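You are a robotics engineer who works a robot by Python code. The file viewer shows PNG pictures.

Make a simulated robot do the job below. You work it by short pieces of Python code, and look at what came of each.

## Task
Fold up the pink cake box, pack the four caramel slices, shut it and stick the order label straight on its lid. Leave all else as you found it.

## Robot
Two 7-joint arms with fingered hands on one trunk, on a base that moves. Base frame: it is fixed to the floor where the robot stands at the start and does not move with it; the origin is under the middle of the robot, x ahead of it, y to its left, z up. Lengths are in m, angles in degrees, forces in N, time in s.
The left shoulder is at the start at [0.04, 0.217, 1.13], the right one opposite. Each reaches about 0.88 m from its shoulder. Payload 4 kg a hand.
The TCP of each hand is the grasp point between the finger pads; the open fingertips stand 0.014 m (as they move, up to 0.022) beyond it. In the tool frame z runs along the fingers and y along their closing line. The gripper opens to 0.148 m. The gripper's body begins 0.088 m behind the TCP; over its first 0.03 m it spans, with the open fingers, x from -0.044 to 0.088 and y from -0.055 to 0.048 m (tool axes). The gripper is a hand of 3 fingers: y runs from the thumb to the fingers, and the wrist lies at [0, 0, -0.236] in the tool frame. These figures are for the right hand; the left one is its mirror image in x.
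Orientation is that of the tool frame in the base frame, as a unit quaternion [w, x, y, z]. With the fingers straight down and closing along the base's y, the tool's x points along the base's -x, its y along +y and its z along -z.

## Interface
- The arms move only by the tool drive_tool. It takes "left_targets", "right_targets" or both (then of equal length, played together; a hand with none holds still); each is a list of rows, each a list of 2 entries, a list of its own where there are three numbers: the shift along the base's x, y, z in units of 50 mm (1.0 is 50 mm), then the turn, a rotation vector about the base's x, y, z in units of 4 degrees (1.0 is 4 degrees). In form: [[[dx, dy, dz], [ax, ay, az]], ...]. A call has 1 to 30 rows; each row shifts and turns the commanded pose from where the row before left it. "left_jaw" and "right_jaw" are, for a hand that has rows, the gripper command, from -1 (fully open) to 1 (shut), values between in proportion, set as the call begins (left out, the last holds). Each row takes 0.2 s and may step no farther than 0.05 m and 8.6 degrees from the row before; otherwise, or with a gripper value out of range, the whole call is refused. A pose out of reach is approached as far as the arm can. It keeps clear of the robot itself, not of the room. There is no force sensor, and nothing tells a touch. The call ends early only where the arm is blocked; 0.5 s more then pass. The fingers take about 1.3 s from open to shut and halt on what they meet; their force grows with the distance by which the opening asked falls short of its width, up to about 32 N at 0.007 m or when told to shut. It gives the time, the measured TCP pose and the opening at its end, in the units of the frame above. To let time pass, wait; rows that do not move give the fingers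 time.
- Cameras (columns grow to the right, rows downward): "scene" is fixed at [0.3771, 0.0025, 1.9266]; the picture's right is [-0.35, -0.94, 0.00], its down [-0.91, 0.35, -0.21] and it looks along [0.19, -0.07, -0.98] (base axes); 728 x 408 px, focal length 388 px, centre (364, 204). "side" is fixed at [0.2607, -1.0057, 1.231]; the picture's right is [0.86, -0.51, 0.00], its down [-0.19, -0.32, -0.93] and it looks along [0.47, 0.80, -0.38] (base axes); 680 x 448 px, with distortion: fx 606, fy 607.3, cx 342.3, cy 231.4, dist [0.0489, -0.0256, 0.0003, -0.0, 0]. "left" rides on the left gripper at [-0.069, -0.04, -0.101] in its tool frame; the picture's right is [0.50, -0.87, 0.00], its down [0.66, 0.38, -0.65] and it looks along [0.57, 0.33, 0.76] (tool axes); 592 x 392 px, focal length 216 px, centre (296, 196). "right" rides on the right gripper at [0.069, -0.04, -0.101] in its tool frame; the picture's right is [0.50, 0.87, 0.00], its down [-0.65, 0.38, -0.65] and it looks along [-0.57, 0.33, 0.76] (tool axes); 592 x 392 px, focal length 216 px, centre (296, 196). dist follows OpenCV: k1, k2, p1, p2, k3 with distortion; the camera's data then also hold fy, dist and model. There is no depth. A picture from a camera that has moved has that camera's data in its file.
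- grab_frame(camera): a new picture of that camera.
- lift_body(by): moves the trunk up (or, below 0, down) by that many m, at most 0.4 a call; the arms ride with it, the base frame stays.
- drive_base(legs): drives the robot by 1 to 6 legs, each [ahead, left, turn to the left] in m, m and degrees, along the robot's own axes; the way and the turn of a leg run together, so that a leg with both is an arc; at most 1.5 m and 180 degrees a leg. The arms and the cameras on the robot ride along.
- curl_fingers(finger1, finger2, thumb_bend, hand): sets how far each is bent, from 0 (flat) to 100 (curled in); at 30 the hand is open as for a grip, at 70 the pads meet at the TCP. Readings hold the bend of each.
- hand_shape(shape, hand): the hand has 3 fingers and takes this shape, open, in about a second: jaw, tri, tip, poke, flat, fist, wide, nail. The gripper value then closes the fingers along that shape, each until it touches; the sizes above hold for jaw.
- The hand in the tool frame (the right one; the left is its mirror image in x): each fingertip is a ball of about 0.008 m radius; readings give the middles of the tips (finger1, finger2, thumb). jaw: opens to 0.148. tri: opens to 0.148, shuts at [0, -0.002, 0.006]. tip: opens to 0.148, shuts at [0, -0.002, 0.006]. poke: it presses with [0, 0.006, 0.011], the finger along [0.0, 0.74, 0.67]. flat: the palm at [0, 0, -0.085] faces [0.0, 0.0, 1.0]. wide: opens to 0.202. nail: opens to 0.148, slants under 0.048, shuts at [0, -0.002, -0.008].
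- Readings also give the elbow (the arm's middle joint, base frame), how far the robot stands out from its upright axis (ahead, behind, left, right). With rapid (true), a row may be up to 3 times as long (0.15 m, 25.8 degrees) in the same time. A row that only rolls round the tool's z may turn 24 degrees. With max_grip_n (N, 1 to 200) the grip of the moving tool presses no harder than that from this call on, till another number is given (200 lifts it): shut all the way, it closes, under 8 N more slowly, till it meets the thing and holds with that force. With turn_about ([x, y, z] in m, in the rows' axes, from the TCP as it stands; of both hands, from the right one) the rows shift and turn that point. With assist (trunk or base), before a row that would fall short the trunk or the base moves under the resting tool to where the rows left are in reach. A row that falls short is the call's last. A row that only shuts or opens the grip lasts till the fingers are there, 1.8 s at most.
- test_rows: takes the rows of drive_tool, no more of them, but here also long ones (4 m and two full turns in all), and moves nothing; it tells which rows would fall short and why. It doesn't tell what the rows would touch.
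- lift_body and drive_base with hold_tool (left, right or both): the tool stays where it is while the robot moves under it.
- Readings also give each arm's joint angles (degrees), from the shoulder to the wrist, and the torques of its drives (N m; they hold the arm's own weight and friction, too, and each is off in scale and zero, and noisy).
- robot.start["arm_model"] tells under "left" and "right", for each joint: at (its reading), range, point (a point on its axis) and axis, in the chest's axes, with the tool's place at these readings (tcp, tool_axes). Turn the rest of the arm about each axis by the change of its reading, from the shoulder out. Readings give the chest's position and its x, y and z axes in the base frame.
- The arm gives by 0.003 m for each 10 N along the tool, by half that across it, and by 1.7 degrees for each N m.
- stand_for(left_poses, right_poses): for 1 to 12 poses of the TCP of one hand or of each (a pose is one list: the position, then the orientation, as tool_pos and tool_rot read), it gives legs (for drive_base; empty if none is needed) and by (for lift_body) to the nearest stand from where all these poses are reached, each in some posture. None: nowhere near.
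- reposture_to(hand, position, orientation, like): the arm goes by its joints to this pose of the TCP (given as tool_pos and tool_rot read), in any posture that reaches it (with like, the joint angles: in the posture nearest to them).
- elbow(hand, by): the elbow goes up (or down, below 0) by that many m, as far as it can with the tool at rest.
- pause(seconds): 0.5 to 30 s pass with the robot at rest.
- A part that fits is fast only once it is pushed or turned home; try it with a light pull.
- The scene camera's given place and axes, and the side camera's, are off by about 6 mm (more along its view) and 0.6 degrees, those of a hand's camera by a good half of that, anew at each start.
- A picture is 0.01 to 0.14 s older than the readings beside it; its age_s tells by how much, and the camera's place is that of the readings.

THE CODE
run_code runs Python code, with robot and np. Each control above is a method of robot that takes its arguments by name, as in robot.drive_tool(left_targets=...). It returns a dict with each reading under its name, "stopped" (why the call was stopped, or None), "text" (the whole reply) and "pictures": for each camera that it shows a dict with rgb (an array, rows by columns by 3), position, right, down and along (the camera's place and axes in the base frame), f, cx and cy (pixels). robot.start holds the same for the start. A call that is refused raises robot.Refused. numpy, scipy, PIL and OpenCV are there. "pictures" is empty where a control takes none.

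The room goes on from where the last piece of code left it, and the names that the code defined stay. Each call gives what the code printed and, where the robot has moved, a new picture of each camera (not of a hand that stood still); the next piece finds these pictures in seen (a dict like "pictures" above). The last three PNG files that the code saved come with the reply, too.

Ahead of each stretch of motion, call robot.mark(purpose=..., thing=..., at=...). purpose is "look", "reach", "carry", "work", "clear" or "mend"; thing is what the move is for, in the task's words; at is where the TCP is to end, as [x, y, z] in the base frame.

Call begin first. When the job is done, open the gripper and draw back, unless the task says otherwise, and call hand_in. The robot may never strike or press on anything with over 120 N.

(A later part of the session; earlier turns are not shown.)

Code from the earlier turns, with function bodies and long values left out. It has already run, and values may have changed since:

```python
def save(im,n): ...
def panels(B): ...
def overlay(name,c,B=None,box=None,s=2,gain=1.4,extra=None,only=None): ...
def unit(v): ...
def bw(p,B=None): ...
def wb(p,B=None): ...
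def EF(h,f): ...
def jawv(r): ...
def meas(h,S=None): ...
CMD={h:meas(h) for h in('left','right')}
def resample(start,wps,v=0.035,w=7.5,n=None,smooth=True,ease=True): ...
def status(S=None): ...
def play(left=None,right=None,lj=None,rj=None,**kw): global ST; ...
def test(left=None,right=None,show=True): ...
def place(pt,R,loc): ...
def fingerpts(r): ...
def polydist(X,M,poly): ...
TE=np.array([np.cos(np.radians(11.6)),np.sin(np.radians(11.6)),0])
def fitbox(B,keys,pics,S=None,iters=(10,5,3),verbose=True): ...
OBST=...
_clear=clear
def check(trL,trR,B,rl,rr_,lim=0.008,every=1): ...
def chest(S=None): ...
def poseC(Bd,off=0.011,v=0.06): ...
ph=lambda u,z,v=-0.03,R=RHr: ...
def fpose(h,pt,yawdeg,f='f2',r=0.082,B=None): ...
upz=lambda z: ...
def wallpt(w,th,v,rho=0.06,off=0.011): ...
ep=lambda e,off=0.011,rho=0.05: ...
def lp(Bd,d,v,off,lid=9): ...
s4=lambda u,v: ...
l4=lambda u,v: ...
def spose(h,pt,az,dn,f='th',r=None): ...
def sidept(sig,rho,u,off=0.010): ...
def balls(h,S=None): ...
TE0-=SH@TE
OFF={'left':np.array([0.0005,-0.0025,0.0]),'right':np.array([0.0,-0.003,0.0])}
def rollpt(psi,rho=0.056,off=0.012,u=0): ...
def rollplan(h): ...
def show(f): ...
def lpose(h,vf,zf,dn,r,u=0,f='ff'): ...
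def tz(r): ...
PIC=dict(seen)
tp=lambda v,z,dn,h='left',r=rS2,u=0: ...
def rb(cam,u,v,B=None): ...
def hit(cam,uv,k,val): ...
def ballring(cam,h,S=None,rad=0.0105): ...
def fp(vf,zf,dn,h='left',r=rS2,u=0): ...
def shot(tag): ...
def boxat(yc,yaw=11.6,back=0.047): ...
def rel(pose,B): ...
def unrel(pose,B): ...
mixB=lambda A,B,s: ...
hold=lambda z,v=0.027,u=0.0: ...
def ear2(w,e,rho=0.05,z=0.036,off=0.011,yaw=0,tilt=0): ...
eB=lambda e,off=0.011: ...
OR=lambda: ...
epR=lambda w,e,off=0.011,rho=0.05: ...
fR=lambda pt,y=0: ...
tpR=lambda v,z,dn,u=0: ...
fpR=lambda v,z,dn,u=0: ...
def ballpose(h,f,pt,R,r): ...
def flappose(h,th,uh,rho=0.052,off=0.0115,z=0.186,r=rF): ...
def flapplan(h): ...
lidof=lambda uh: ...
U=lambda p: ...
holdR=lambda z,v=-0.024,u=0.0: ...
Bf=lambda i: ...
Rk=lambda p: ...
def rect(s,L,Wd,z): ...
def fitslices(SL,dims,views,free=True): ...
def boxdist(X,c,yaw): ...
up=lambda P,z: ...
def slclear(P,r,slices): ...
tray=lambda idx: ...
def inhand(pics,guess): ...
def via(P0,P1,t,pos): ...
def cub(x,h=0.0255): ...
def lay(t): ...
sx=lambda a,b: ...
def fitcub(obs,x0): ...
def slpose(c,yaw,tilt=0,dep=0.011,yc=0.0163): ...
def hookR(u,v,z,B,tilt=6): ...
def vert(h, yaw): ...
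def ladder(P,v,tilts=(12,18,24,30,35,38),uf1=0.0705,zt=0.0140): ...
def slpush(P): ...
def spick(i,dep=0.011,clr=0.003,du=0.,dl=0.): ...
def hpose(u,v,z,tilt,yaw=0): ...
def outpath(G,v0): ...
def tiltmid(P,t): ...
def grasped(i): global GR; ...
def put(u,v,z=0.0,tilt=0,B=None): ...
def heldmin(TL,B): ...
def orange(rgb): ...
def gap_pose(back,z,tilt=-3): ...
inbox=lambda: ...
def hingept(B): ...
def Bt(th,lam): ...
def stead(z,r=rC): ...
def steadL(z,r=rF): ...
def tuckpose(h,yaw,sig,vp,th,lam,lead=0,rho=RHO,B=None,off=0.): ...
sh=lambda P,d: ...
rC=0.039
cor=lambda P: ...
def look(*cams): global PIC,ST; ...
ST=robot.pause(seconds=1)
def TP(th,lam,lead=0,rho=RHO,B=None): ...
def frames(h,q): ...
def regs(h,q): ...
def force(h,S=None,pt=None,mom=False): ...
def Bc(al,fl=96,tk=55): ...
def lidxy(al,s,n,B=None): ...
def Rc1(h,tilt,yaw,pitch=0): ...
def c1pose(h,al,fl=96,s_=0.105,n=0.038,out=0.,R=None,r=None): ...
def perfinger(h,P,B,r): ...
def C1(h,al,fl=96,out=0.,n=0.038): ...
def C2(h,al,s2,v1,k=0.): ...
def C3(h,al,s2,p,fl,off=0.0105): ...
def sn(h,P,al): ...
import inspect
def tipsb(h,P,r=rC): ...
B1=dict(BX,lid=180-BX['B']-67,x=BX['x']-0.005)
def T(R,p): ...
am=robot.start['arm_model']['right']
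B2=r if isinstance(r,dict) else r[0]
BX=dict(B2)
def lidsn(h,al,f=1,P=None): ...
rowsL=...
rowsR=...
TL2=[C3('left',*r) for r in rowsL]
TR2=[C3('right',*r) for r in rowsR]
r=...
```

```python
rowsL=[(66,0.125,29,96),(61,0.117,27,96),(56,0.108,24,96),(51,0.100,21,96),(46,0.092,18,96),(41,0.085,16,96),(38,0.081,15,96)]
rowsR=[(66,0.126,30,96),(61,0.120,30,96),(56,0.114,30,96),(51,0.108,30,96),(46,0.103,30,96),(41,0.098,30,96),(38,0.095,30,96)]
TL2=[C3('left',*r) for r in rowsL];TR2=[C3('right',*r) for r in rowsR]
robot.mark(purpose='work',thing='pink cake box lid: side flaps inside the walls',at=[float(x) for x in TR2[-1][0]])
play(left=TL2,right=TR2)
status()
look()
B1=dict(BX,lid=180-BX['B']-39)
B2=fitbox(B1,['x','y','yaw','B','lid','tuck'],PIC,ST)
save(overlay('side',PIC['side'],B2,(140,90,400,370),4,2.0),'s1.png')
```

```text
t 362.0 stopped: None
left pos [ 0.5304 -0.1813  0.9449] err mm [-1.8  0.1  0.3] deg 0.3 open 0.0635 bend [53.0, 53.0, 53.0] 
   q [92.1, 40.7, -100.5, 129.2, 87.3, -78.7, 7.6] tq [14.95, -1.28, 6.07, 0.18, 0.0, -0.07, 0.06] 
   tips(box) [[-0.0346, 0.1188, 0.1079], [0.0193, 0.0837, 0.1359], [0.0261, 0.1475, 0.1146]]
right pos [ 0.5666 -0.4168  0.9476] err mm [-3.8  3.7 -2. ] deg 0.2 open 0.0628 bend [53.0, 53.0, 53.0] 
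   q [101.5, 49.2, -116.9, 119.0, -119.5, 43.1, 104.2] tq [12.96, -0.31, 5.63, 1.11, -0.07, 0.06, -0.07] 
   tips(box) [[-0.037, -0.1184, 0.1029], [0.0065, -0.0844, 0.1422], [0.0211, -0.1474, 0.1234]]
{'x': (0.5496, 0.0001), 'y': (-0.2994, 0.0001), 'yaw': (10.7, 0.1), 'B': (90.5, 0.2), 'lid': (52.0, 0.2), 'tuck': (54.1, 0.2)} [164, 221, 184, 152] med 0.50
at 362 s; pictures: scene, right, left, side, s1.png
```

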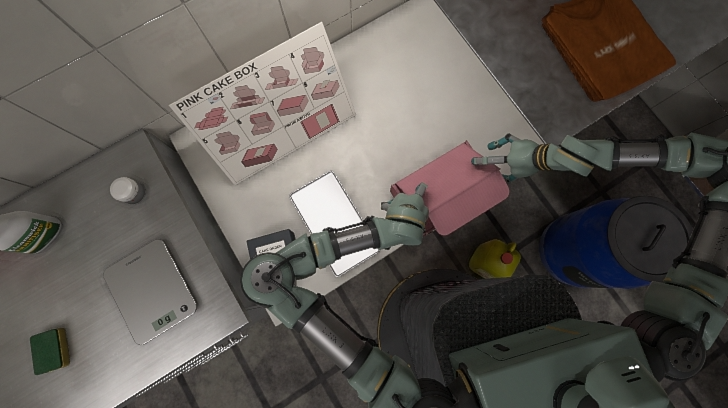

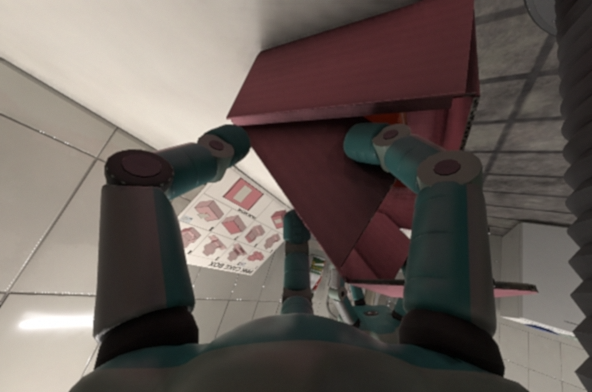

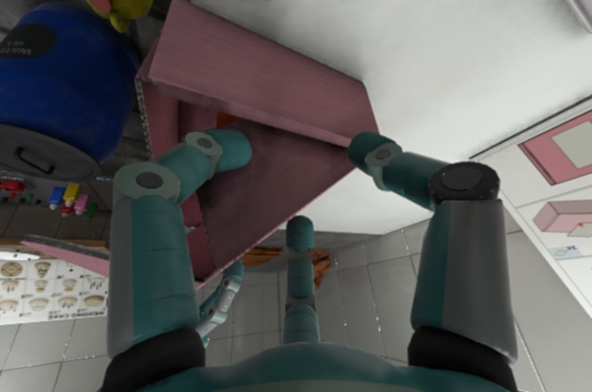

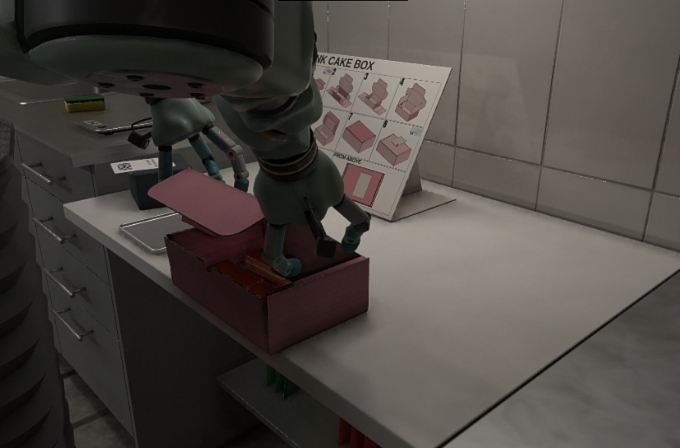

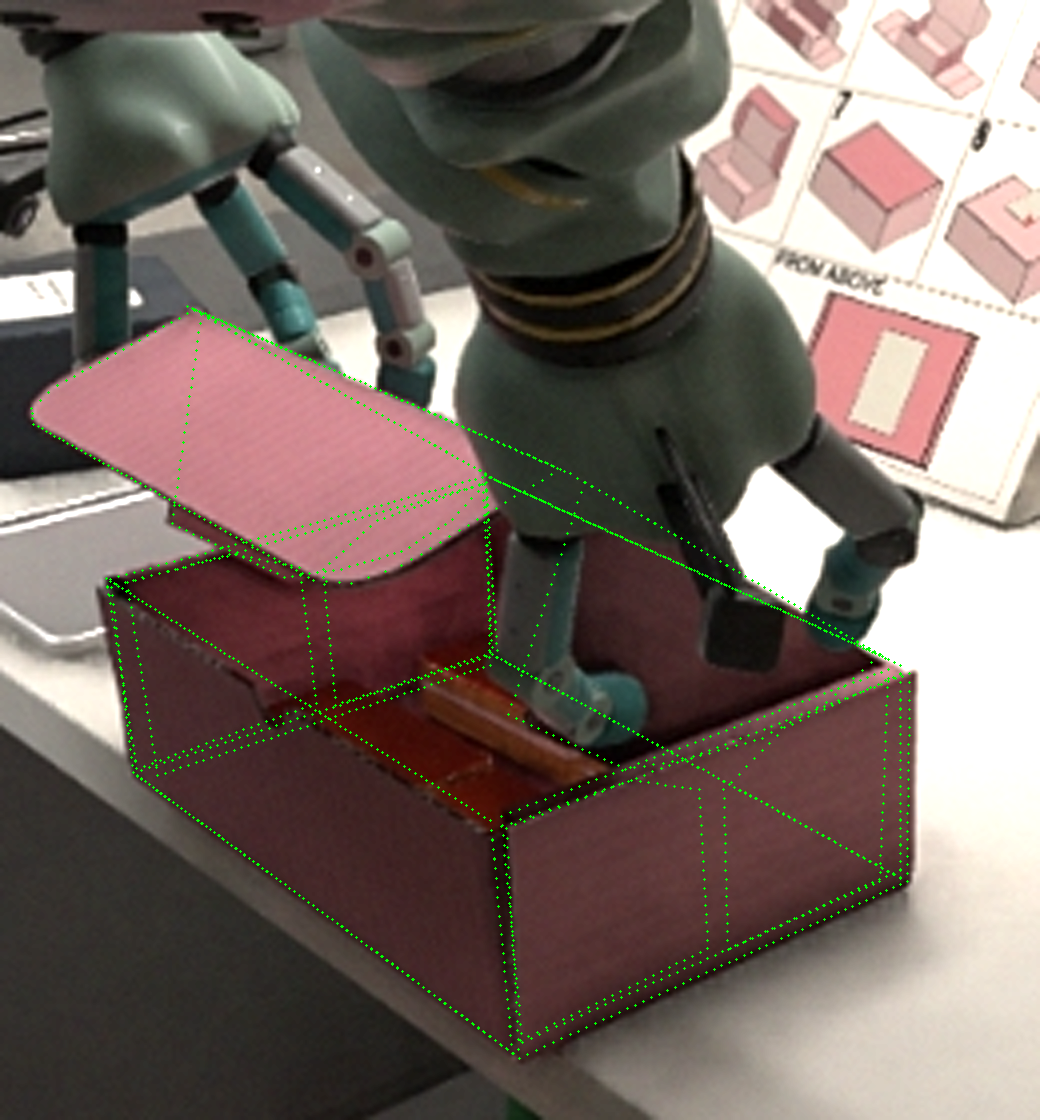

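```python
BX=dict(B2)
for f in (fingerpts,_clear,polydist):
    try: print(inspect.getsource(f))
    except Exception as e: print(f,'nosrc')
for r in (0.008,0.02,0.039,0.06,0.082,0.1): print(r,fingerpts(r).round(4).tolist())
print(OBST.keys())
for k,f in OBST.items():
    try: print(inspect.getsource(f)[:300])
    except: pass
print(chest())
print(ST['left_elbow'],ST['right_elbow'])
```

```text
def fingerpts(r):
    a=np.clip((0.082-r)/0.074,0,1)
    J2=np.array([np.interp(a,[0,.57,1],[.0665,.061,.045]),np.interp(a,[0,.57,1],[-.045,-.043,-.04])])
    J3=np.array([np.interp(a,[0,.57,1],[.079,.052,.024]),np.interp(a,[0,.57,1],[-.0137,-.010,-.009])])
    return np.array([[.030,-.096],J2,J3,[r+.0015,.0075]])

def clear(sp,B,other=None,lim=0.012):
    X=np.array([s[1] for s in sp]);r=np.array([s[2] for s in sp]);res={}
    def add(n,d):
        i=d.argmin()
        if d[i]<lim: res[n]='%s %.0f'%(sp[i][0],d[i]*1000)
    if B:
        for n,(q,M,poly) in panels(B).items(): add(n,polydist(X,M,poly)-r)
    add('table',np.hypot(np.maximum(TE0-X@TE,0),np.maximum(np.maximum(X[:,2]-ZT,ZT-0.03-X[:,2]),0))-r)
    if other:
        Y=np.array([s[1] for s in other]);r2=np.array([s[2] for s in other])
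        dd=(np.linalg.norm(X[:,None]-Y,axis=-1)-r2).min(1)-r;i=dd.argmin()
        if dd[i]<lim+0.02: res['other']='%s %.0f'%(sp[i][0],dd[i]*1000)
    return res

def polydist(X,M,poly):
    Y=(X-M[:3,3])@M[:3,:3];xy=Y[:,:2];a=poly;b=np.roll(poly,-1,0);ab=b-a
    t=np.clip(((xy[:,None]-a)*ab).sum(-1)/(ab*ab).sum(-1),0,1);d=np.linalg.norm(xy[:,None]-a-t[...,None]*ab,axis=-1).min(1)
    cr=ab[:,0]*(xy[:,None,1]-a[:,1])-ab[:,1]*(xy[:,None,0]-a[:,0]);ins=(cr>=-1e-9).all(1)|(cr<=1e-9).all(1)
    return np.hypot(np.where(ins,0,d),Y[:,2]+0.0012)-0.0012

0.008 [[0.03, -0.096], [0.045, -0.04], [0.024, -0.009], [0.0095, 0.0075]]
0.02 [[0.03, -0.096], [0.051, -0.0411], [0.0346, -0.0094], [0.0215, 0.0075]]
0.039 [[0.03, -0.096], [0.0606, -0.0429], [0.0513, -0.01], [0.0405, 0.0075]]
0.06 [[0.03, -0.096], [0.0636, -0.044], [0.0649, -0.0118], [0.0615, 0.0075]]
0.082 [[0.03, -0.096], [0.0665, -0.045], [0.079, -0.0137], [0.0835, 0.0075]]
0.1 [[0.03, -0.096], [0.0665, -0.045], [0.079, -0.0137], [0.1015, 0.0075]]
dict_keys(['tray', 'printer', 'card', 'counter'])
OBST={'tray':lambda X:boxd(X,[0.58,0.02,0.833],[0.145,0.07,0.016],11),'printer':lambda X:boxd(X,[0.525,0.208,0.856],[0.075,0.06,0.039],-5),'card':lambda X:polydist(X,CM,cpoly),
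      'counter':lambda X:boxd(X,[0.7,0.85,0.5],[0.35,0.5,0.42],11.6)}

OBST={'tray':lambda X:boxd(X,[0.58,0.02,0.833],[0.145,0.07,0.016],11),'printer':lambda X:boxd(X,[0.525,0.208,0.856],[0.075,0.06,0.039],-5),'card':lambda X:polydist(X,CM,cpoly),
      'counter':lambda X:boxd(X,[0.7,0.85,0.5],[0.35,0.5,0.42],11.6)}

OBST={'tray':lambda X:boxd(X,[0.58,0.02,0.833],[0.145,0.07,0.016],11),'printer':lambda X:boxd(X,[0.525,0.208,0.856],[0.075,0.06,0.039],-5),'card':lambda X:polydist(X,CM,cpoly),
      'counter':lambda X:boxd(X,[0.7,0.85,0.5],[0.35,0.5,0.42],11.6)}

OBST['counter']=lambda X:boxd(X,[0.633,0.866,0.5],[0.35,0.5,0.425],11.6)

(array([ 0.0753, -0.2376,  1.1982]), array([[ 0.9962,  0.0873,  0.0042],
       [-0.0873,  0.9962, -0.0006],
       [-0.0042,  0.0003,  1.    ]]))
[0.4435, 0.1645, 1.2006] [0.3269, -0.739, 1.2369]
at 362 s; pictures: none, as the robot has not moved
```

```python
rT=0.055
def C4(al,s2,v2=0.094,yaw=135,pitch=30,off=0.0105,h='right'):
    q=lidxy(al,s2,-off);s=1 if h=='left' else -1
    return ballpose(h,'f2',[q[0],s*v2,q[1]],Rc1(h,20,yaw,pitch),rC)
def tuckxy(al,tk,rho,off=0.0129):
    a=np.radians(al-tk);return lidxy(al,0.154,0)+rho*np.array([-np.cos(a),np.sin(a)])+off*np.array([np.sin(a),np.cos(a)])
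def LT(uz,v=-0.015,pitch=6,r=rT):
    R=Rc1('left',0,120,pitch);loc=0.5*(unit(EF('left','f2'))+unit(EF('left','th')))*(r+0.003)+[0,0,0.007]
    return place(bw(np.array([uz[0],v,uz[1]])+OFF['left']),R,loc)
al0=180-BX['B']-BX['lid'];print(al0,lidsn('right',al0,1),lidsn('left',al0,1),lidsn('right',al0,1,meas('right')))
L0=CMD['left']
La=sh(L0,[-0.002,0.011,0.002])
Lb=ballpose('left','f2',[-0.005,0.105,0.180],Rc1('left',17,122,13),0.047)
Lc=ballpose('left','f2',[-0.055,0.075,0.205],Rc1('left',11,121,10),rT)
Ld=ballpose('left','f2',[-0.098,-0.01,0.200],Rc1('left',3,120,7),rT)
Le=LT(tuckxy(37.5,54,0.064,0.028))
Lf=LT(tuckxy(37.5,54,0.064))
TLa=[La]
TRa=[C4(37.5,0.095,0.093,129.5)]
TLb=resample(La,[Lb,Lc,Ld,Le],v=0.04)+[Lf]
TLc=[LT(tuckxy(a,tk,rho)) for a,tk,rho in((37.5,64,.063),(37,76,.0615),(36.5,88,.060),(36,99,.0585),(35.5,107,.0575),(35,111,.057))]
TRb=[C4(37.5,0.095,0.094,135)]*len(TLb)
TRc=[C4(a,0.095-0.0003*(37.5-a)) for a in(37.5,37,36.5,36,35.5,35)]
Bs=[Bc(37.5,89,54)]*(1+len(TLb))+[Bc(a,89,tk) for a,tk in((37.5,64),(37,76),(36.5,88),(36,99),(35.5,107),(35,111))]
rl=[rC]+list(np.minimum(rT,rC+0.008*np.arange(1,len(TLb)+len(TLc)+1)))
check(TLa+TLb+TLc,TRa+TRb+TRc,lambda i:Bs[i],lambda i:rl[i],rC,0.008)
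for P,r_ in zip(TLa+TLb+TLc,rl): print(tipsb('left',P,r_).round(3).tolist())
print(tipsb('right',TRa[0]).round(3).tolist(),tipsb('right',TRc[-1]).round(3).tolist())
_=test(left=TLa+TLb+TLc,right=TRa+TRb+TRc)
```

```text
37.526704276450175 [ 0.0949 -0.0113 -0.0814] [ 0.081  -0.0111  0.084 ] [ 0.0962 -0.0079 -0.0771]
0 L {'lid': 'f22 -3', 'fL': 'f12 3'} R {'lid': 'f22 -3', 'fR': 'f22 7'}
1 L {'lid': 'f22 8'} R {'lid': 'f22 -3', 'fR': 'f22 6'}
2 L {} R {'lid': 'f22 -3', 'fR': 'f22 6'}
3 L {} R {'lid': 'f22 -3', 'fR': 'f22 6'}
4 L {} R {'lid': 'f22 -3', 'fR': 'f22 6'}
5 L {} R {'lid': 'f22 -3', 'fR': 'f22 6'}
6 L {} R {'lid': 'f22 -3', 'fR': 'f22 6'}
7 L {} R {'lid': 'f22 -3', 'fR': 'f22 6'}
8 L {} R {'lid': 'f22 -3', 'fR': 'f22 6'}
9 L {'tuck': 'th2 -2'} R {'lid': 'f22 -3', 'fR': 'f22 6'}
10 L {'tuck': 'th2 -2'} R {'lid': 'f22 -3', 'fR': 'f22 6'}
11 L {'tuck': 'th2 -2'} R {'lid': 'f22 -3', 'fR': 'f22 6'}
12 L {'tuck': 'th2 -2'} R {'lid': 'f22 -3', 'fR': 'f22 6'}
13 L {'tuck': 'th2 -2'} R {'lid': 'f22 -3', 'fR': 'f22 6'}
14 L {'tuck': 'th2 -1'} R {'lid': 'f22 -3', 'fR': 'f22 6'}
15 L {'tuck': 'th2 -1'} R {'lid': 'f22 -3', 'fR': 'f22 6'}
N 16 ik 0.0002 0.0003 [ 102.    0. -108.  107.  116.  -87.   27.] [ 104.   49. -121.  114. -112.   39.   84.]
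[[-0.037, 0.131, 0.109], [0.019, 0.095, 0.138], [0.028, 0.163, 0.115]]
[[-0.06, 0.139, 0.128], [0.008, 0.095, 0.16], [0.018, 0.177, 0.134]]
[[-0.091, 0.141, 0.15], [-0.011, 0.09, 0.183], [-0.002, 0.186, 0.156]]
[[-0.12, 0.13, 0.169], [-0.038, 0.079, 0.197], [-0.032, 0.177, 0.175]]
[[-0.146, 0.105, 0.18], [-0.062, 0.054, 0.202], [-0.058, 0.153, 0.186]]
[[-0.166, 0.073, 0.184], [-0.081, 0.022, 0.202], [-0.079, 0.122, 0.191]]
[[-0.183, 0.037, 0.183], [-0.097, -0.013, 0.196], [-0.096, 0.087, 0.191]]
[[-0.194, 0.006, 0.177], [-0.107, -0.044, 0.188], [-0.107, 0.057, 0.186]]
[[-0.2, -0.015, 0.171], [-0.113, -0.065, 0.18], [-0.113, 0.035, 0.18]]
[[-0.195, -0.015, 0.157], [-0.109, -0.065, 0.166], [-0.109, 0.035, 0.166]]
[[-0.193, -0.015, 0.146], [-0.106, -0.065, 0.155], [-0.106, 0.035, 0.155]]
[[-0.187, -0.015, 0.133], [-0.101, -0.065, 0.142], [-0.101, 0.035, 0.142]]
[[-0.179, -0.015, 0.122], [-0.093, -0.065, 0.131], [-0.093, 0.035, 0.131]]
[[-0.171, -0.015, 0.113], [-0.084, -0.065, 0.122], [-0.084, 0.035, 0.122]]
[[-0.164, -0.015, 0.108], [-0.078, -0.065, 0.117], [-0.078, 0.035, 0.117]]
[[-0.161, -0.015, 0.105], [-0.074, -0.065, 0.114], [-0.074, 0.035, 0.114]]
[[-0.031, -0.136, 0.102], [0.009, -0.093, 0.144], [0.032, -0.16, 0.129]] [[-0.029, -0.142, 0.1], [0.007, -0.094, 0.141], [0.035, -0.16, 0.129]]
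every row is in reach
left fingertips at the last pose, as now bent (base frame): [[0.411, -0.341, 0.928], [0.477, -0.364, 0.934], [0.463, -0.296, 0.935]]
right fingertips at the last pose, as now bent (base frame): [[0.551, -0.445, 0.922], [0.575, -0.394, 0.96], [0.612, -0.449, 0.949]]
at 362 s; pictures: scene, side
```

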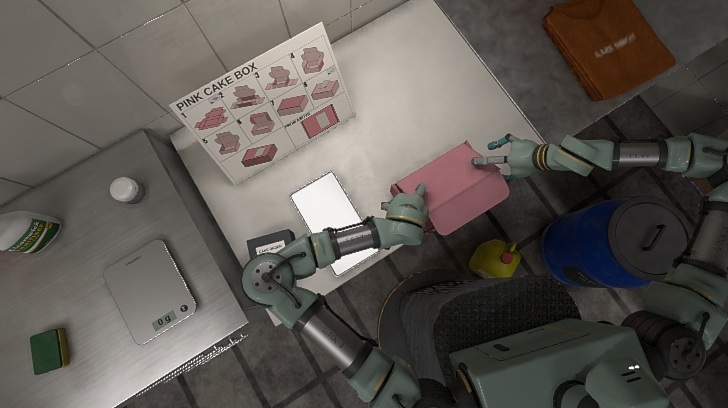

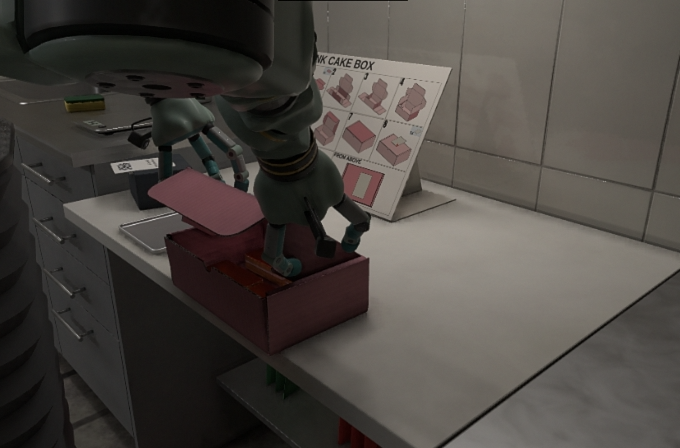

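```python
robot.mark(purpose='reach',thing='front tuck of the pink cake box lid',at=[float(x) for x in TLb[-1][0]])
play(left=TLa+TLb,right=TRa+TRb,lj=jawv(rT))
status()
look()
B2=fitbox(dict(BX,fL=89,fR=89),['x','y','yaw','B','lid','tuck'],PIC,ST)
save(overlay('side',PIC['side'],B2,(120,120,400,370),4,2.0),'s1.png')
print(wb(balls('left'),B2).round(4),wb(balls('right'),B2).round(4))
```

```text
t 365.4 stopped: None
left pos [ 0.4162 -0.3404  0.9895] err mm [-2.   1.2  0.1] deg 0.2 open 0.0945 bend [44.0, 44.0, 44.0] 
   q [110.4, -1.3, -104.3, 113.2, 124.0, -86.5, 32.0] tq [15.51, 2.8, 5.47, -0.73, 0.01, -0.39, -0.09] 
   tips(box) [[-0.1934, -0.0156, 0.1573], [-0.1107, -0.0636, 0.1658], [-0.1102, 0.0327, 0.1676]]
right pos [ 0.5769 -0.4334  0.9531] err mm [-3.9  1.3  0.7] deg 0.0 open 0.0623 bend [53.0, 54.0, 53.0] 
   q [104.8, 49.2, -121.0, 116.3, -113.7, 39.5, 87.2] tq [13.87, -0.97, 5.5, 1.16, -0.12, 0.01, -0.11] 
   tips(box) [[-0.0266, -0.144, 0.1064], [0.0066, -0.1005, 0.144], [0.0338, -0.1593, 0.134]]
{'x': (0.5476, 0.0001), 'y': (-0.2985, 0.0002), 'yaw': (9.9, 0.1), 'B': (88.4, 0.2), 'lid': (54.6, 0.3), 'tuck': (50.2, 0.8)} [53, 256, 146, 218] med 0.54
[[-0.1943 -0.0194  0.156 ]
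 [-0.1064 -0.0689  0.1649]
 [-0.1073  0.0326  0.1668]] [[-0.0248 -0.146   0.1039]
 [ 0.0103 -0.0986  0.1444]
 [ 0.0404 -0.1617  0.1337]]
at 365 s; pictures: scene, right, left, side, s1.png
```

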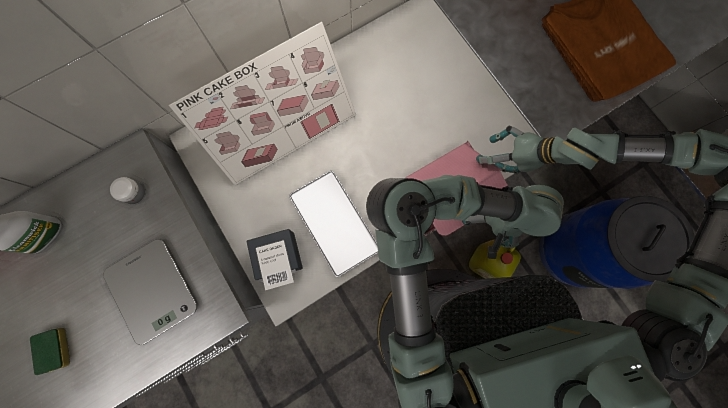

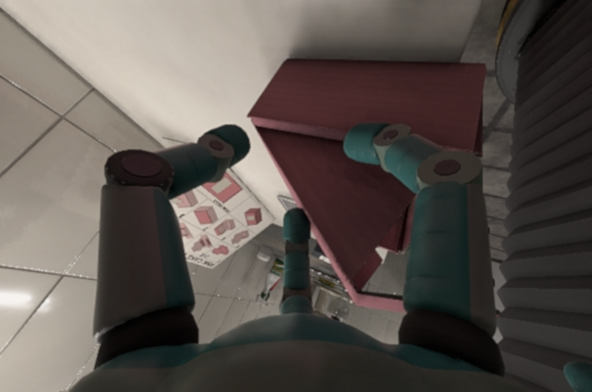

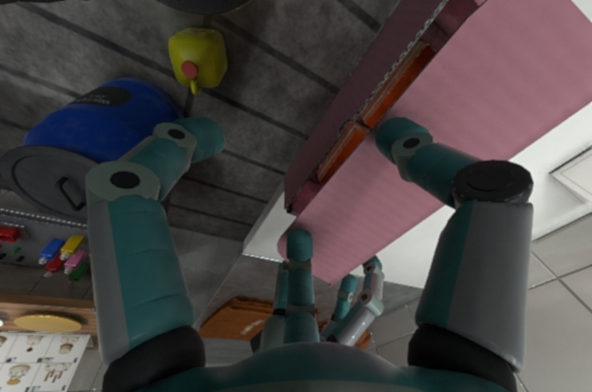

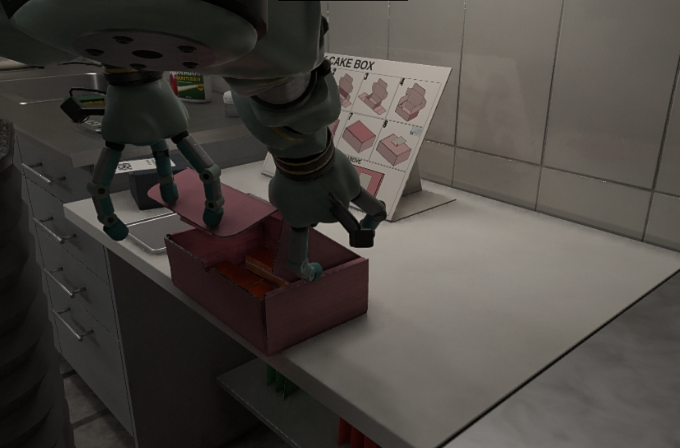

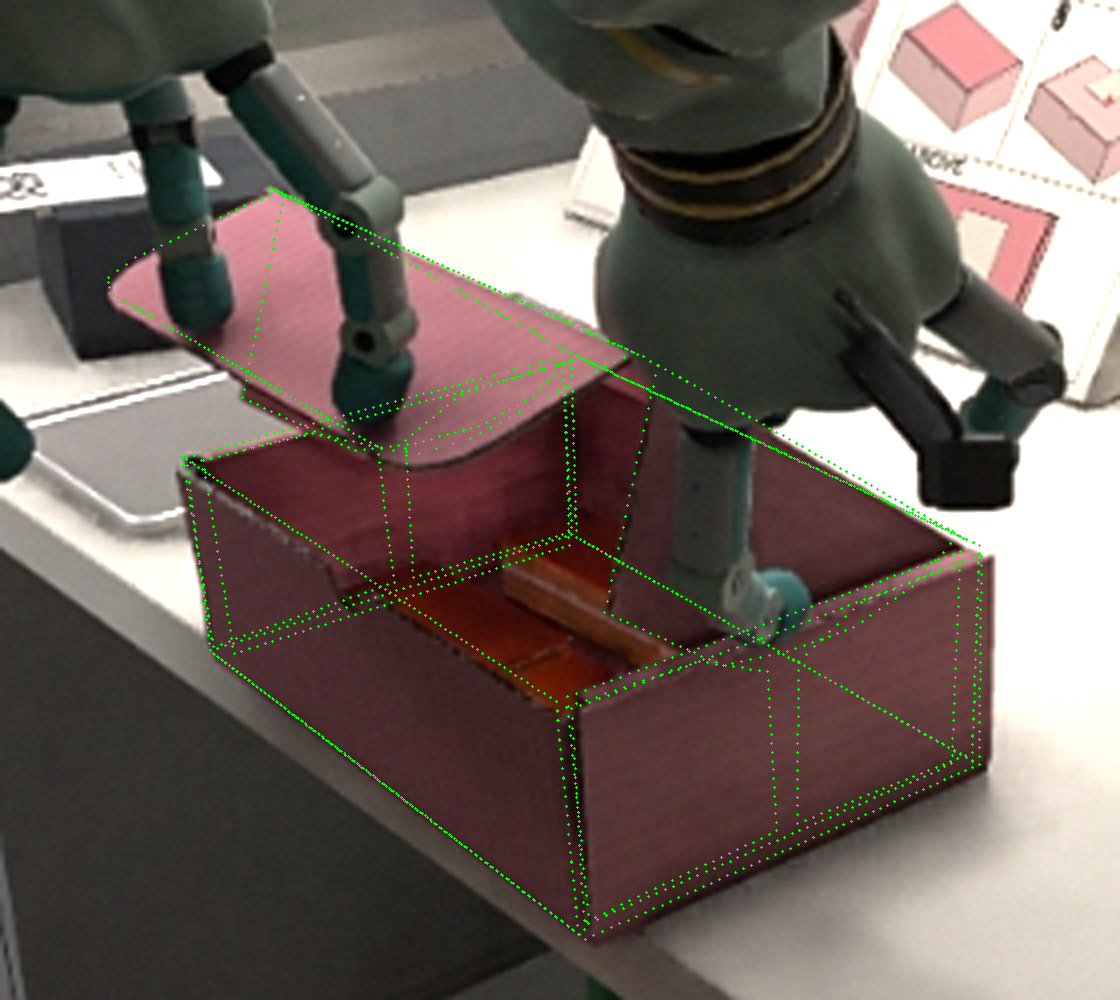

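```python
B2=fitbox(dict(B2,B=90.5,lid=52.5,tuck=55),['x','y','yaw','lid','tuck'],PIC,ST)
BX=dict(B2);al0=180-BX['B']-BX['lid'];print(al0,lidsn('right',al0,1))
s0=lidsn('right',al0,1)[0];v0=-lidsn('right',al0,1)[2]
seq=((37.5,64,.063),(37,76,.0615),(36.5,88,.060),(36,99,.0585),(35.5,107,.0575),(35,111,.057))
TLc=[LT(tuckxy(a,tk,rho)) for a,tk,rho in seq]
TRc=[C4(a,min(s0,0.096)-0.0003*(37.5-a),v0) for a,_,_ in seq]
print(tipsb('right',CMD['right']).round(4)[1],tipsb('right',TRc[0]).round(4)[1],tipsb('right',TRc[-1]).round(4)[1])
robot.mark(purpose='work',thing='front tuck of the pink cake box lid',at=[float(x) for x in TLc[-1][0]])
play(left=TLc,right=TRc)
status()
look()
B2=fitbox(dict(BX,lid=180-BX['B']-35,tuck=107),['x','y','yaw','lid','tuck'],PIC,ST)
save(overlay('side',PIC['side'],B2,(120,120,400,370),4,2.0),'s1.png')
save(overlay('right',PIC['right'],B2,None,2,2.0),'s2.png')
save(overlay('left',PIC['left'],B2,None,2,2.0),'s3.png')
print(wb(balls('left'),B2).round(4),wb(balls('right'),B2).round(4))
```

```text
{'x': (0.5479, 0.0001), 'y': (-0.2985, 0.0002), 'yaw': (10.1, 0.1), 'lid': (52.0, 0.1), 'tuck': (53.6, 0.9)} [55, 245, 140, 220] med 0.75
37.54036761150838 [ 0.0929 -0.012  -0.0951]
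[ 0.012  -0.0951  0.1442] [ 0.011  -0.0951  0.1429] [ 0.0088 -0.0951  0.1395]
t 368.0 stopped: None
left pos [ 0.4488 -0.3312  0.9386] err mm [-1.4  1.9  1. ] deg 0.2 open 0.0941 bend [44.0, 45.0, 45.0] 
   q [103.2, 0.6, -108.4, 109.8, 116.3, -85.5, 27.6] tq [16.6, 1.17, 5.83, -0.86, -0.3, -0.63, 0.0] 
   tips(box) [[-0.158, -0.0149, 0.1064], [-0.0746, -0.0623, 0.1163], [-0.0747, 0.0333, 0.1167]]
right pos [ 0.5751 -0.4327  0.9464] err mm [-2.2  2.6 -1.3] deg 0.1 open 0.0625 bend [53.0, 53.0, 53.0] 
   q [103.9, 49.3, -120.7, 116.7, -115.7, 39.6, 89.1] tq [14.21, -1.72, 6.24, 0.46, -0.13, -0.31, -0.08] 
   tips(box) [[-0.0252, -0.1441, 0.0997], [0.0095, -0.0999, 0.138], [0.0352, -0.1595, 0.1273]]
{'x': (0.5545, 0.0001), 'y': (-0.2979, 0.0002), 'yaw': (9.9, 0.1), 'lid': (56.6, 0.1), 'tuck': (108.4, 0.8)} [64, 208, 114, 191] med 0.45
[[-0.1675 -0.0148  0.1051]
 [-0.0794 -0.0645  0.1155]
 [-0.0799  0.0362  0.1158]] [[-0.0333 -0.144   0.0972]
 [ 0.0038 -0.0962  0.1385]
 [ 0.0317 -0.1605  0.1269]]
at 368 s; pictures: scene, right, left, side, s1.png, s2.png, s3.png
```

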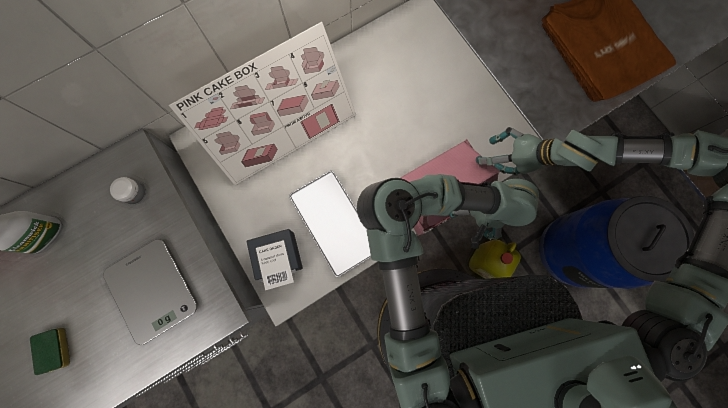

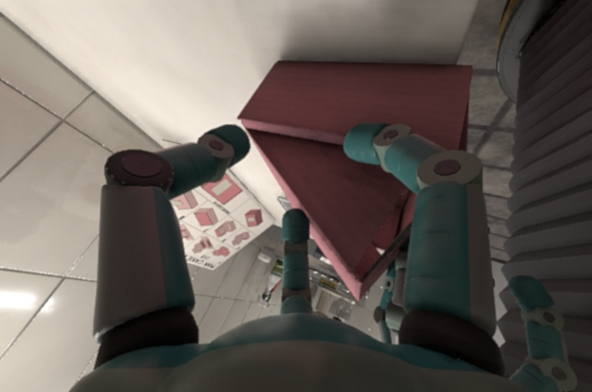

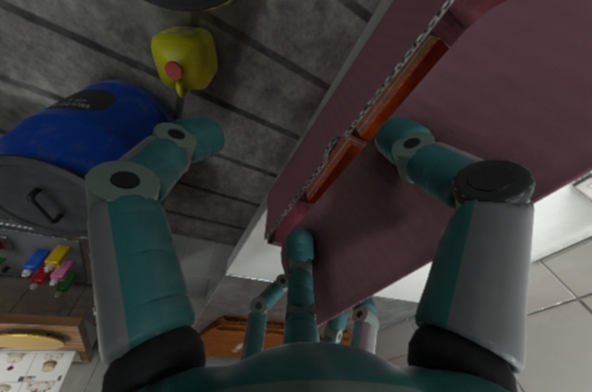

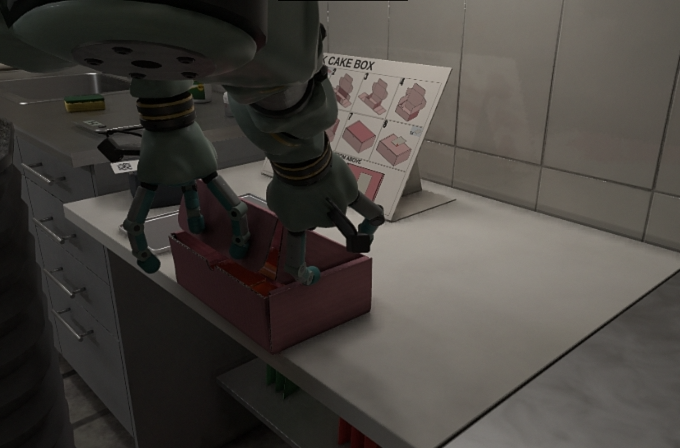

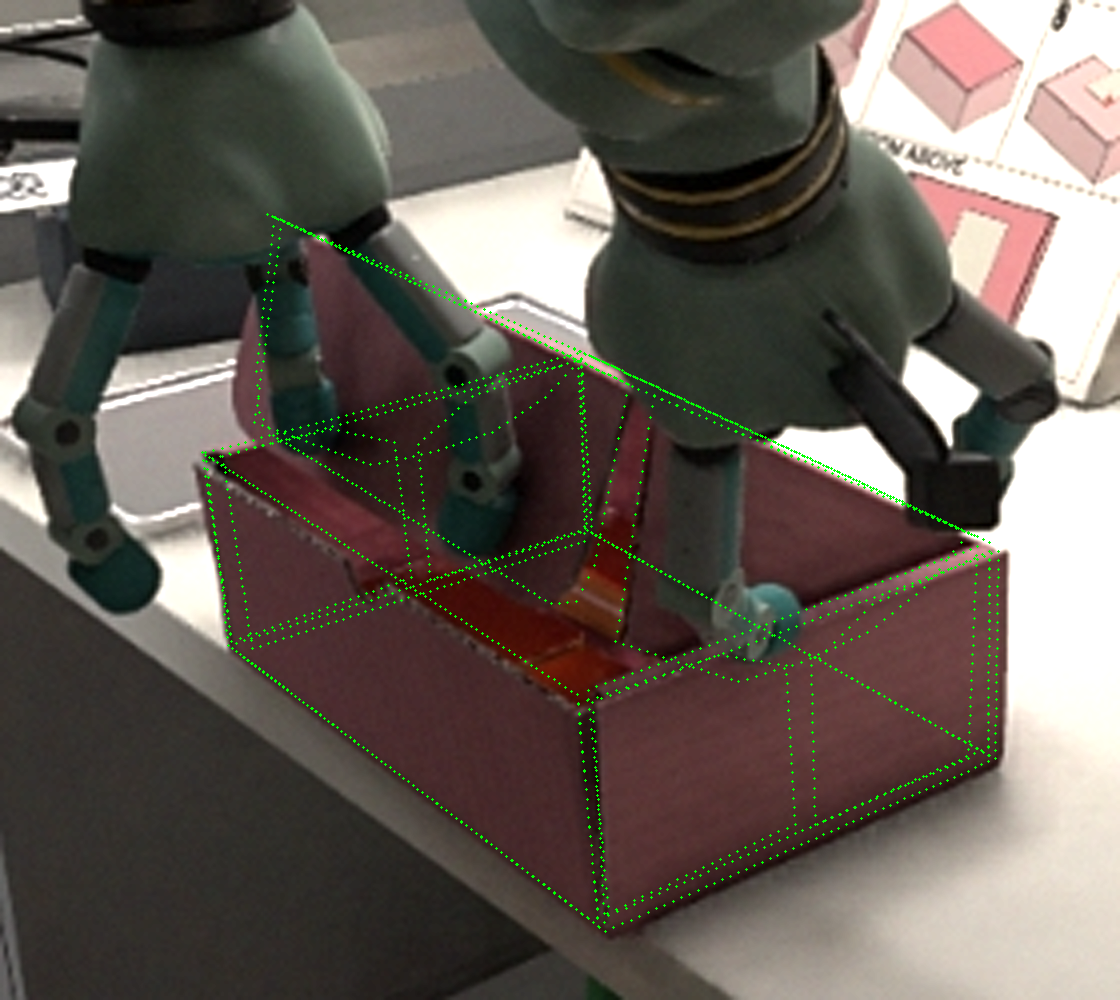

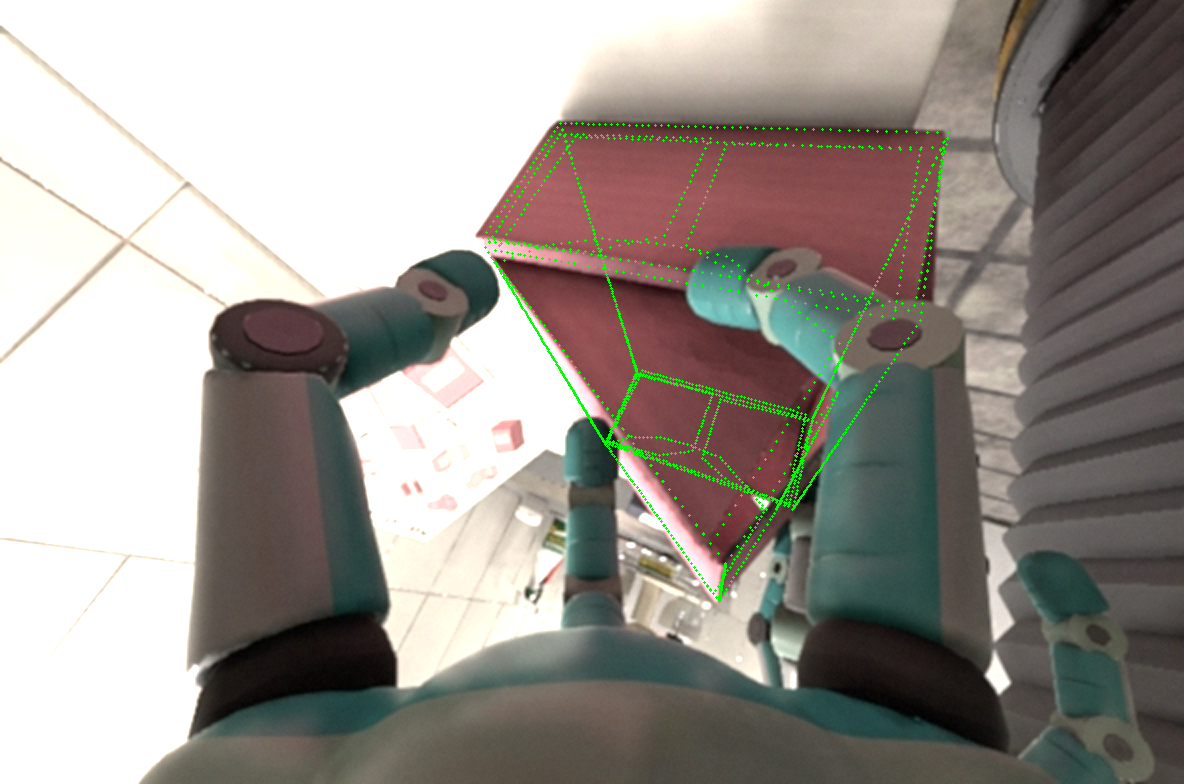

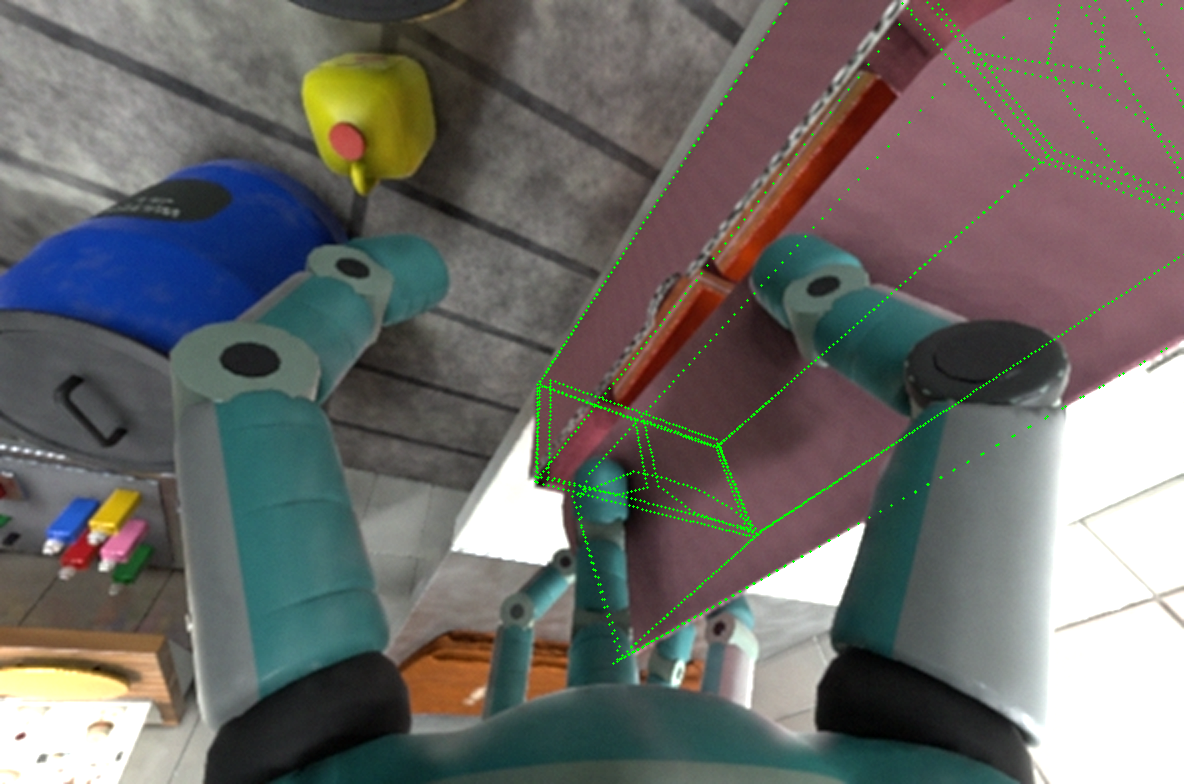

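```python
B3=fitbox(dict(B2,tuck=101,F=86.5),['x','y','yaw','lid','tuck','F','B'],PIC,ST,(4,3,2))
save(overlay('side',PIC['side'],B3,(150,160,330,320),6,2.5),'s1.png')
save(overlay('left',PIC['left'],B3,(220,0,592,340),3,2.0),'s3.png')
al=180-B3['B']-B3['lid'];print(al,hingept(B3))
pn=panels(B3);print(wb(pn['tuck'][0],B3).round(4),wb(pn['F'][0],B3).round(4))
d=wb(balls('left'),B3)[1:][:,[0,2]]-lidxy(al,0.154,0,B3);a=np.radians(al-B3['tuck'])
print('rho',d@[-np.cos(a),np.sin(a)],'off',d@[np.sin(a),np.cos(a)])
print(force('left')[0],force('right')[0])
```

```text
{'x': (0.5545, 0.0001), 'y': (-0.2979, 0.0002), 'yaw': (9.9, 0.1), 'lid': (57.4, 0.3), 'tuck': (99.0, 0.8), 'F': (86.3, 0.4), 'B': (89.9, 0.2)} [60, 209, 119, 170] med 0.39
32.76017895040742 [0.0792 0.078 ]
[[-0.0503 -0.1075  0.1623]
 [-0.0503  0.1075  0.1623]
 [-0.0725  0.106   0.112 ]
 [-0.0777  0.1     0.1001]
 [-0.0797  0.088   0.0955]
 [-0.0797 -0.088   0.0955]
 [-0.0777 -0.1     0.1001]
 [-0.0725 -0.106   0.112 ]] [[-0.079  -0.12    0.    ]
 [-0.079   0.12    0.    ]
 [-0.0841  0.12    0.0788]
 [-0.0841 -0.12    0.0788]]
rho [0.0537 0.0536] off [0.0082 0.0087]
[0.87 0.29 6.77] [11.79 11.65  1.46]
at 368 s; pictures: s1.png, s3.png
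```

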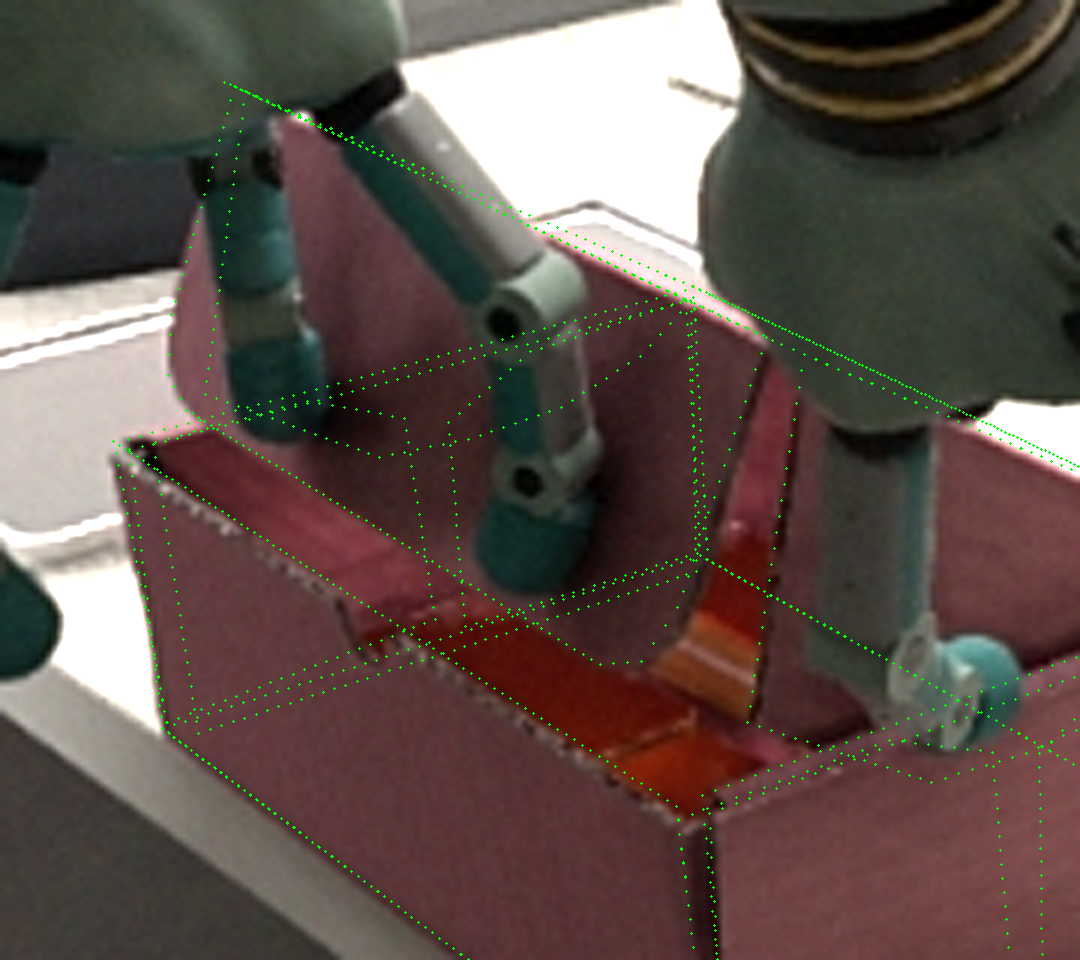

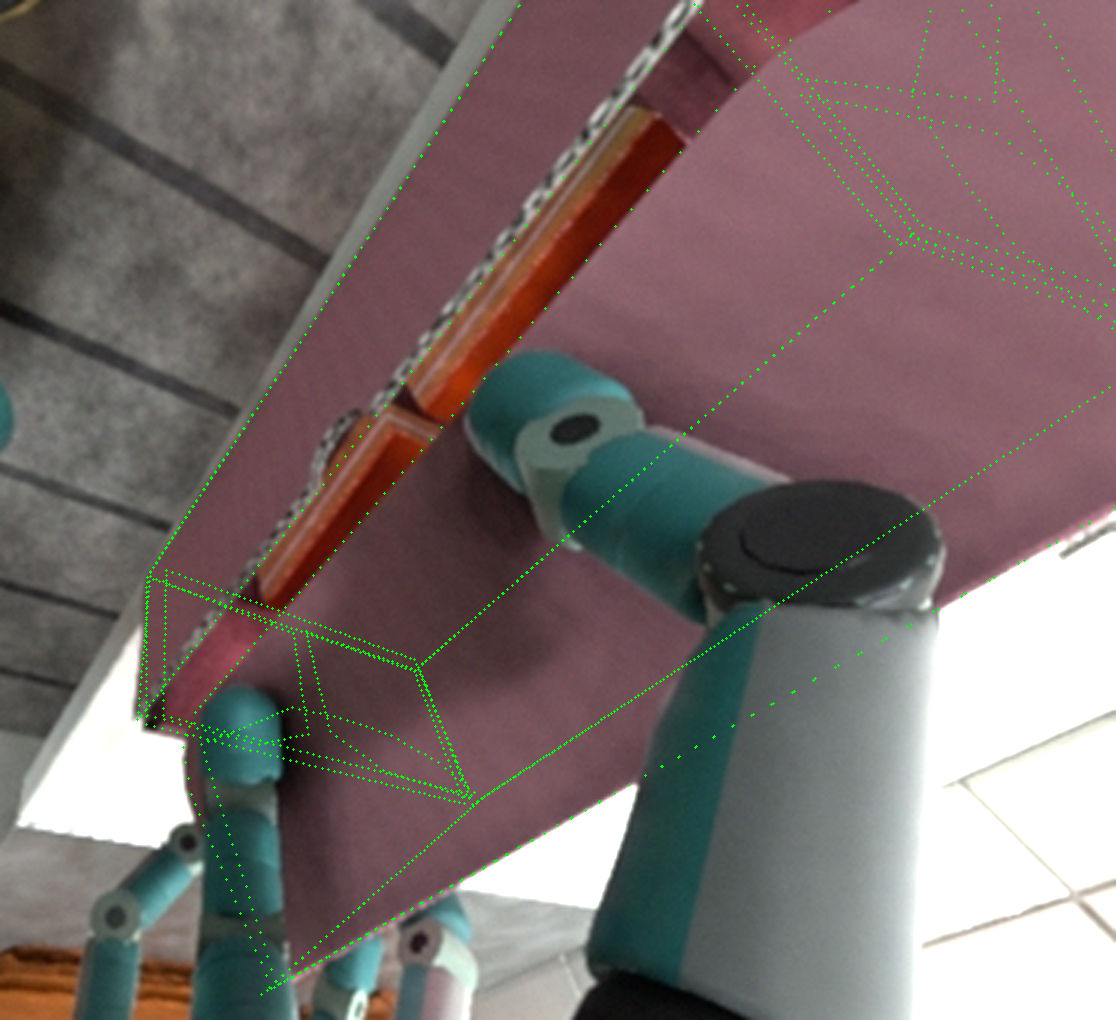

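```python
BX=dict(B3);al0=180-BX['B']-BX['lid']
c=tipsb('left',CMD['left'],rT)[1:].mean(0);d=c[[0,2]]-lidxy(al0,0.154,0);a=np.radians(al0-BX['tuck'])
rho0=d@[-np.cos(a),np.sin(a)];off0=d@[np.sin(a),np.cos(a)];vL=c[1];r0=lidsn('right',al0,1)
print(rho0,off0,vL,r0)
seq=((31.5,101,rho0-0.003,off0-0.0005),(30,104,rho0-0.0055,off0-0.001),(28.8,106,rho0-0.007,off0-0.0012))
TLd=[LT(tuckxy(a,tk,rho,off),vL) for a,tk,rho,off in seq]
TRd=[C4(a,r0[0]+0.0006*(al0-a),-r0[2],off=-r0[1]-0.0003*(al0-a)) for a,*_ in seq]
for P,Q in zip([CMD['left']]+TLd,[CMD['right']]+TRd): print(tipsb('left',P,rT)[1].round(4),tipsb('right',Q)[1].round(4))
check(TLd,TRd,lambda i:Bc(seq[i][0],89,seq[i][1]),rT,rC,0.008)
robot.mark(purpose='work',thing='front tuck of the pink cake box lid: into the front wall',at=[float(x) for x in TLd[-1][0]])
play(left=TLd,right=TRd)
status()
look()
B2=fitbox(dict(BX,lid=180-BX['B']-28.8,tuck=104),['x','y','yaw','lid','tuck','F'],PIC,ST,(6,3,2))
save(overlay('side',PIC['side'],B2,(150,160,330,320),6,2.5),'s1.png')
save(overlay('left',PIC['left'],B2,(220,0,592,340),3,2.0),'s3.png')
pn=panels(B2);print(180-B2['B']-B2['lid'],wb(pn['tuck'][0],B2)[4].round(4),wb(pn['F'][0],B2)[2].round(4),wb(balls('left'),B2).round(4))
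```

```text
0.05546176273071616 0.008831967912272863 -0.014668690684279295 [ 0.0978 -0.0101 -0.0946]
[-0.0806 -0.0649  0.1141] [ 0.0024 -0.0946  0.1395]
[-0.0783 -0.0649  0.1122] [ 0.0002 -0.0946  0.1378]
[-0.0755 -0.0649  0.1091] [-0.0023 -0.0946  0.1358]
[-0.0739 -0.0649  0.1066] [-0.0043 -0.0946  0.1341]
0 L {'tuck': 'th2 -6'} R {'lid': 'f22 -4', 'fR': 'f22 5'}
1 L {'tuck': 'th2 -6'} R {'lid': 'f22 -4', 'fR': 'f22 4'}
2 L {'lid': 'th0 7', 'tuck': 'th2 -7'} R {'lid': 'f22 -5', 'fR': 'f22 4'}
N 3 ik 0.0001 0.0001 [ 101.    1. -109.  107.  115.  -86.   25.] [ 103.   50. -121.  116. -115.   39.   88.]
t 369.2 stopped: None
left pos [ 0.4542 -0.3304  0.9303] err mm [-2.7  1.5  0.2] deg 0.6 open 0.0946 bend [44.0, 45.0, 45.0] 
   q [102.0, 0.9, -108.9, 108.9, 115.3, -85.4, 26.5] tq [16.9, 2.42, 5.35, -1.97, -0.56, -0.9, 0.14] 
   tips(box) [[-0.1592, -0.015, 0.0982], [-0.0764, -0.0629, 0.1065], [-0.0761, 0.0336, 0.1085]]
right pos [ 0.5698 -0.433   0.9432] err mm [-0.8  3.5  0.9] deg 0.3 open 0.0624 bend [53.0, 53.0, 53.0] 
   q [103.1, 50.2, -120.6, 118.0, -118.2, 39.7, 91.0] tq [11.69, -0.72, 4.68, 2.65, 0.1, 0.32, -0.21] 
   tips(box) [[-0.0367, -0.1429, 0.0964], [-0.0003, -0.0989, 0.136], [0.0236, -0.1585, 0.1241]]
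{'x': (0.5556, 0.0002), 'y': (-0.2976, 0.0002), 'yaw': (9.8, 0.1), 'lid': (59.9, 0.1), 'tuck': (103.5, 0.9), 'F': (86.0, 0.4)} [63, 187, 114, 171] med 0.51
30.277671764313602 [-0.0749  0.088   0.0868] [-0.0844  0.12    0.0788] [[-0.1632 -0.0155  0.0969]
 [-0.0758 -0.0658  0.1056]
 [-0.0758  0.0359  0.1077]]
at 369 s; pictures: scene, right, left, side, s1.png, s3.png
```

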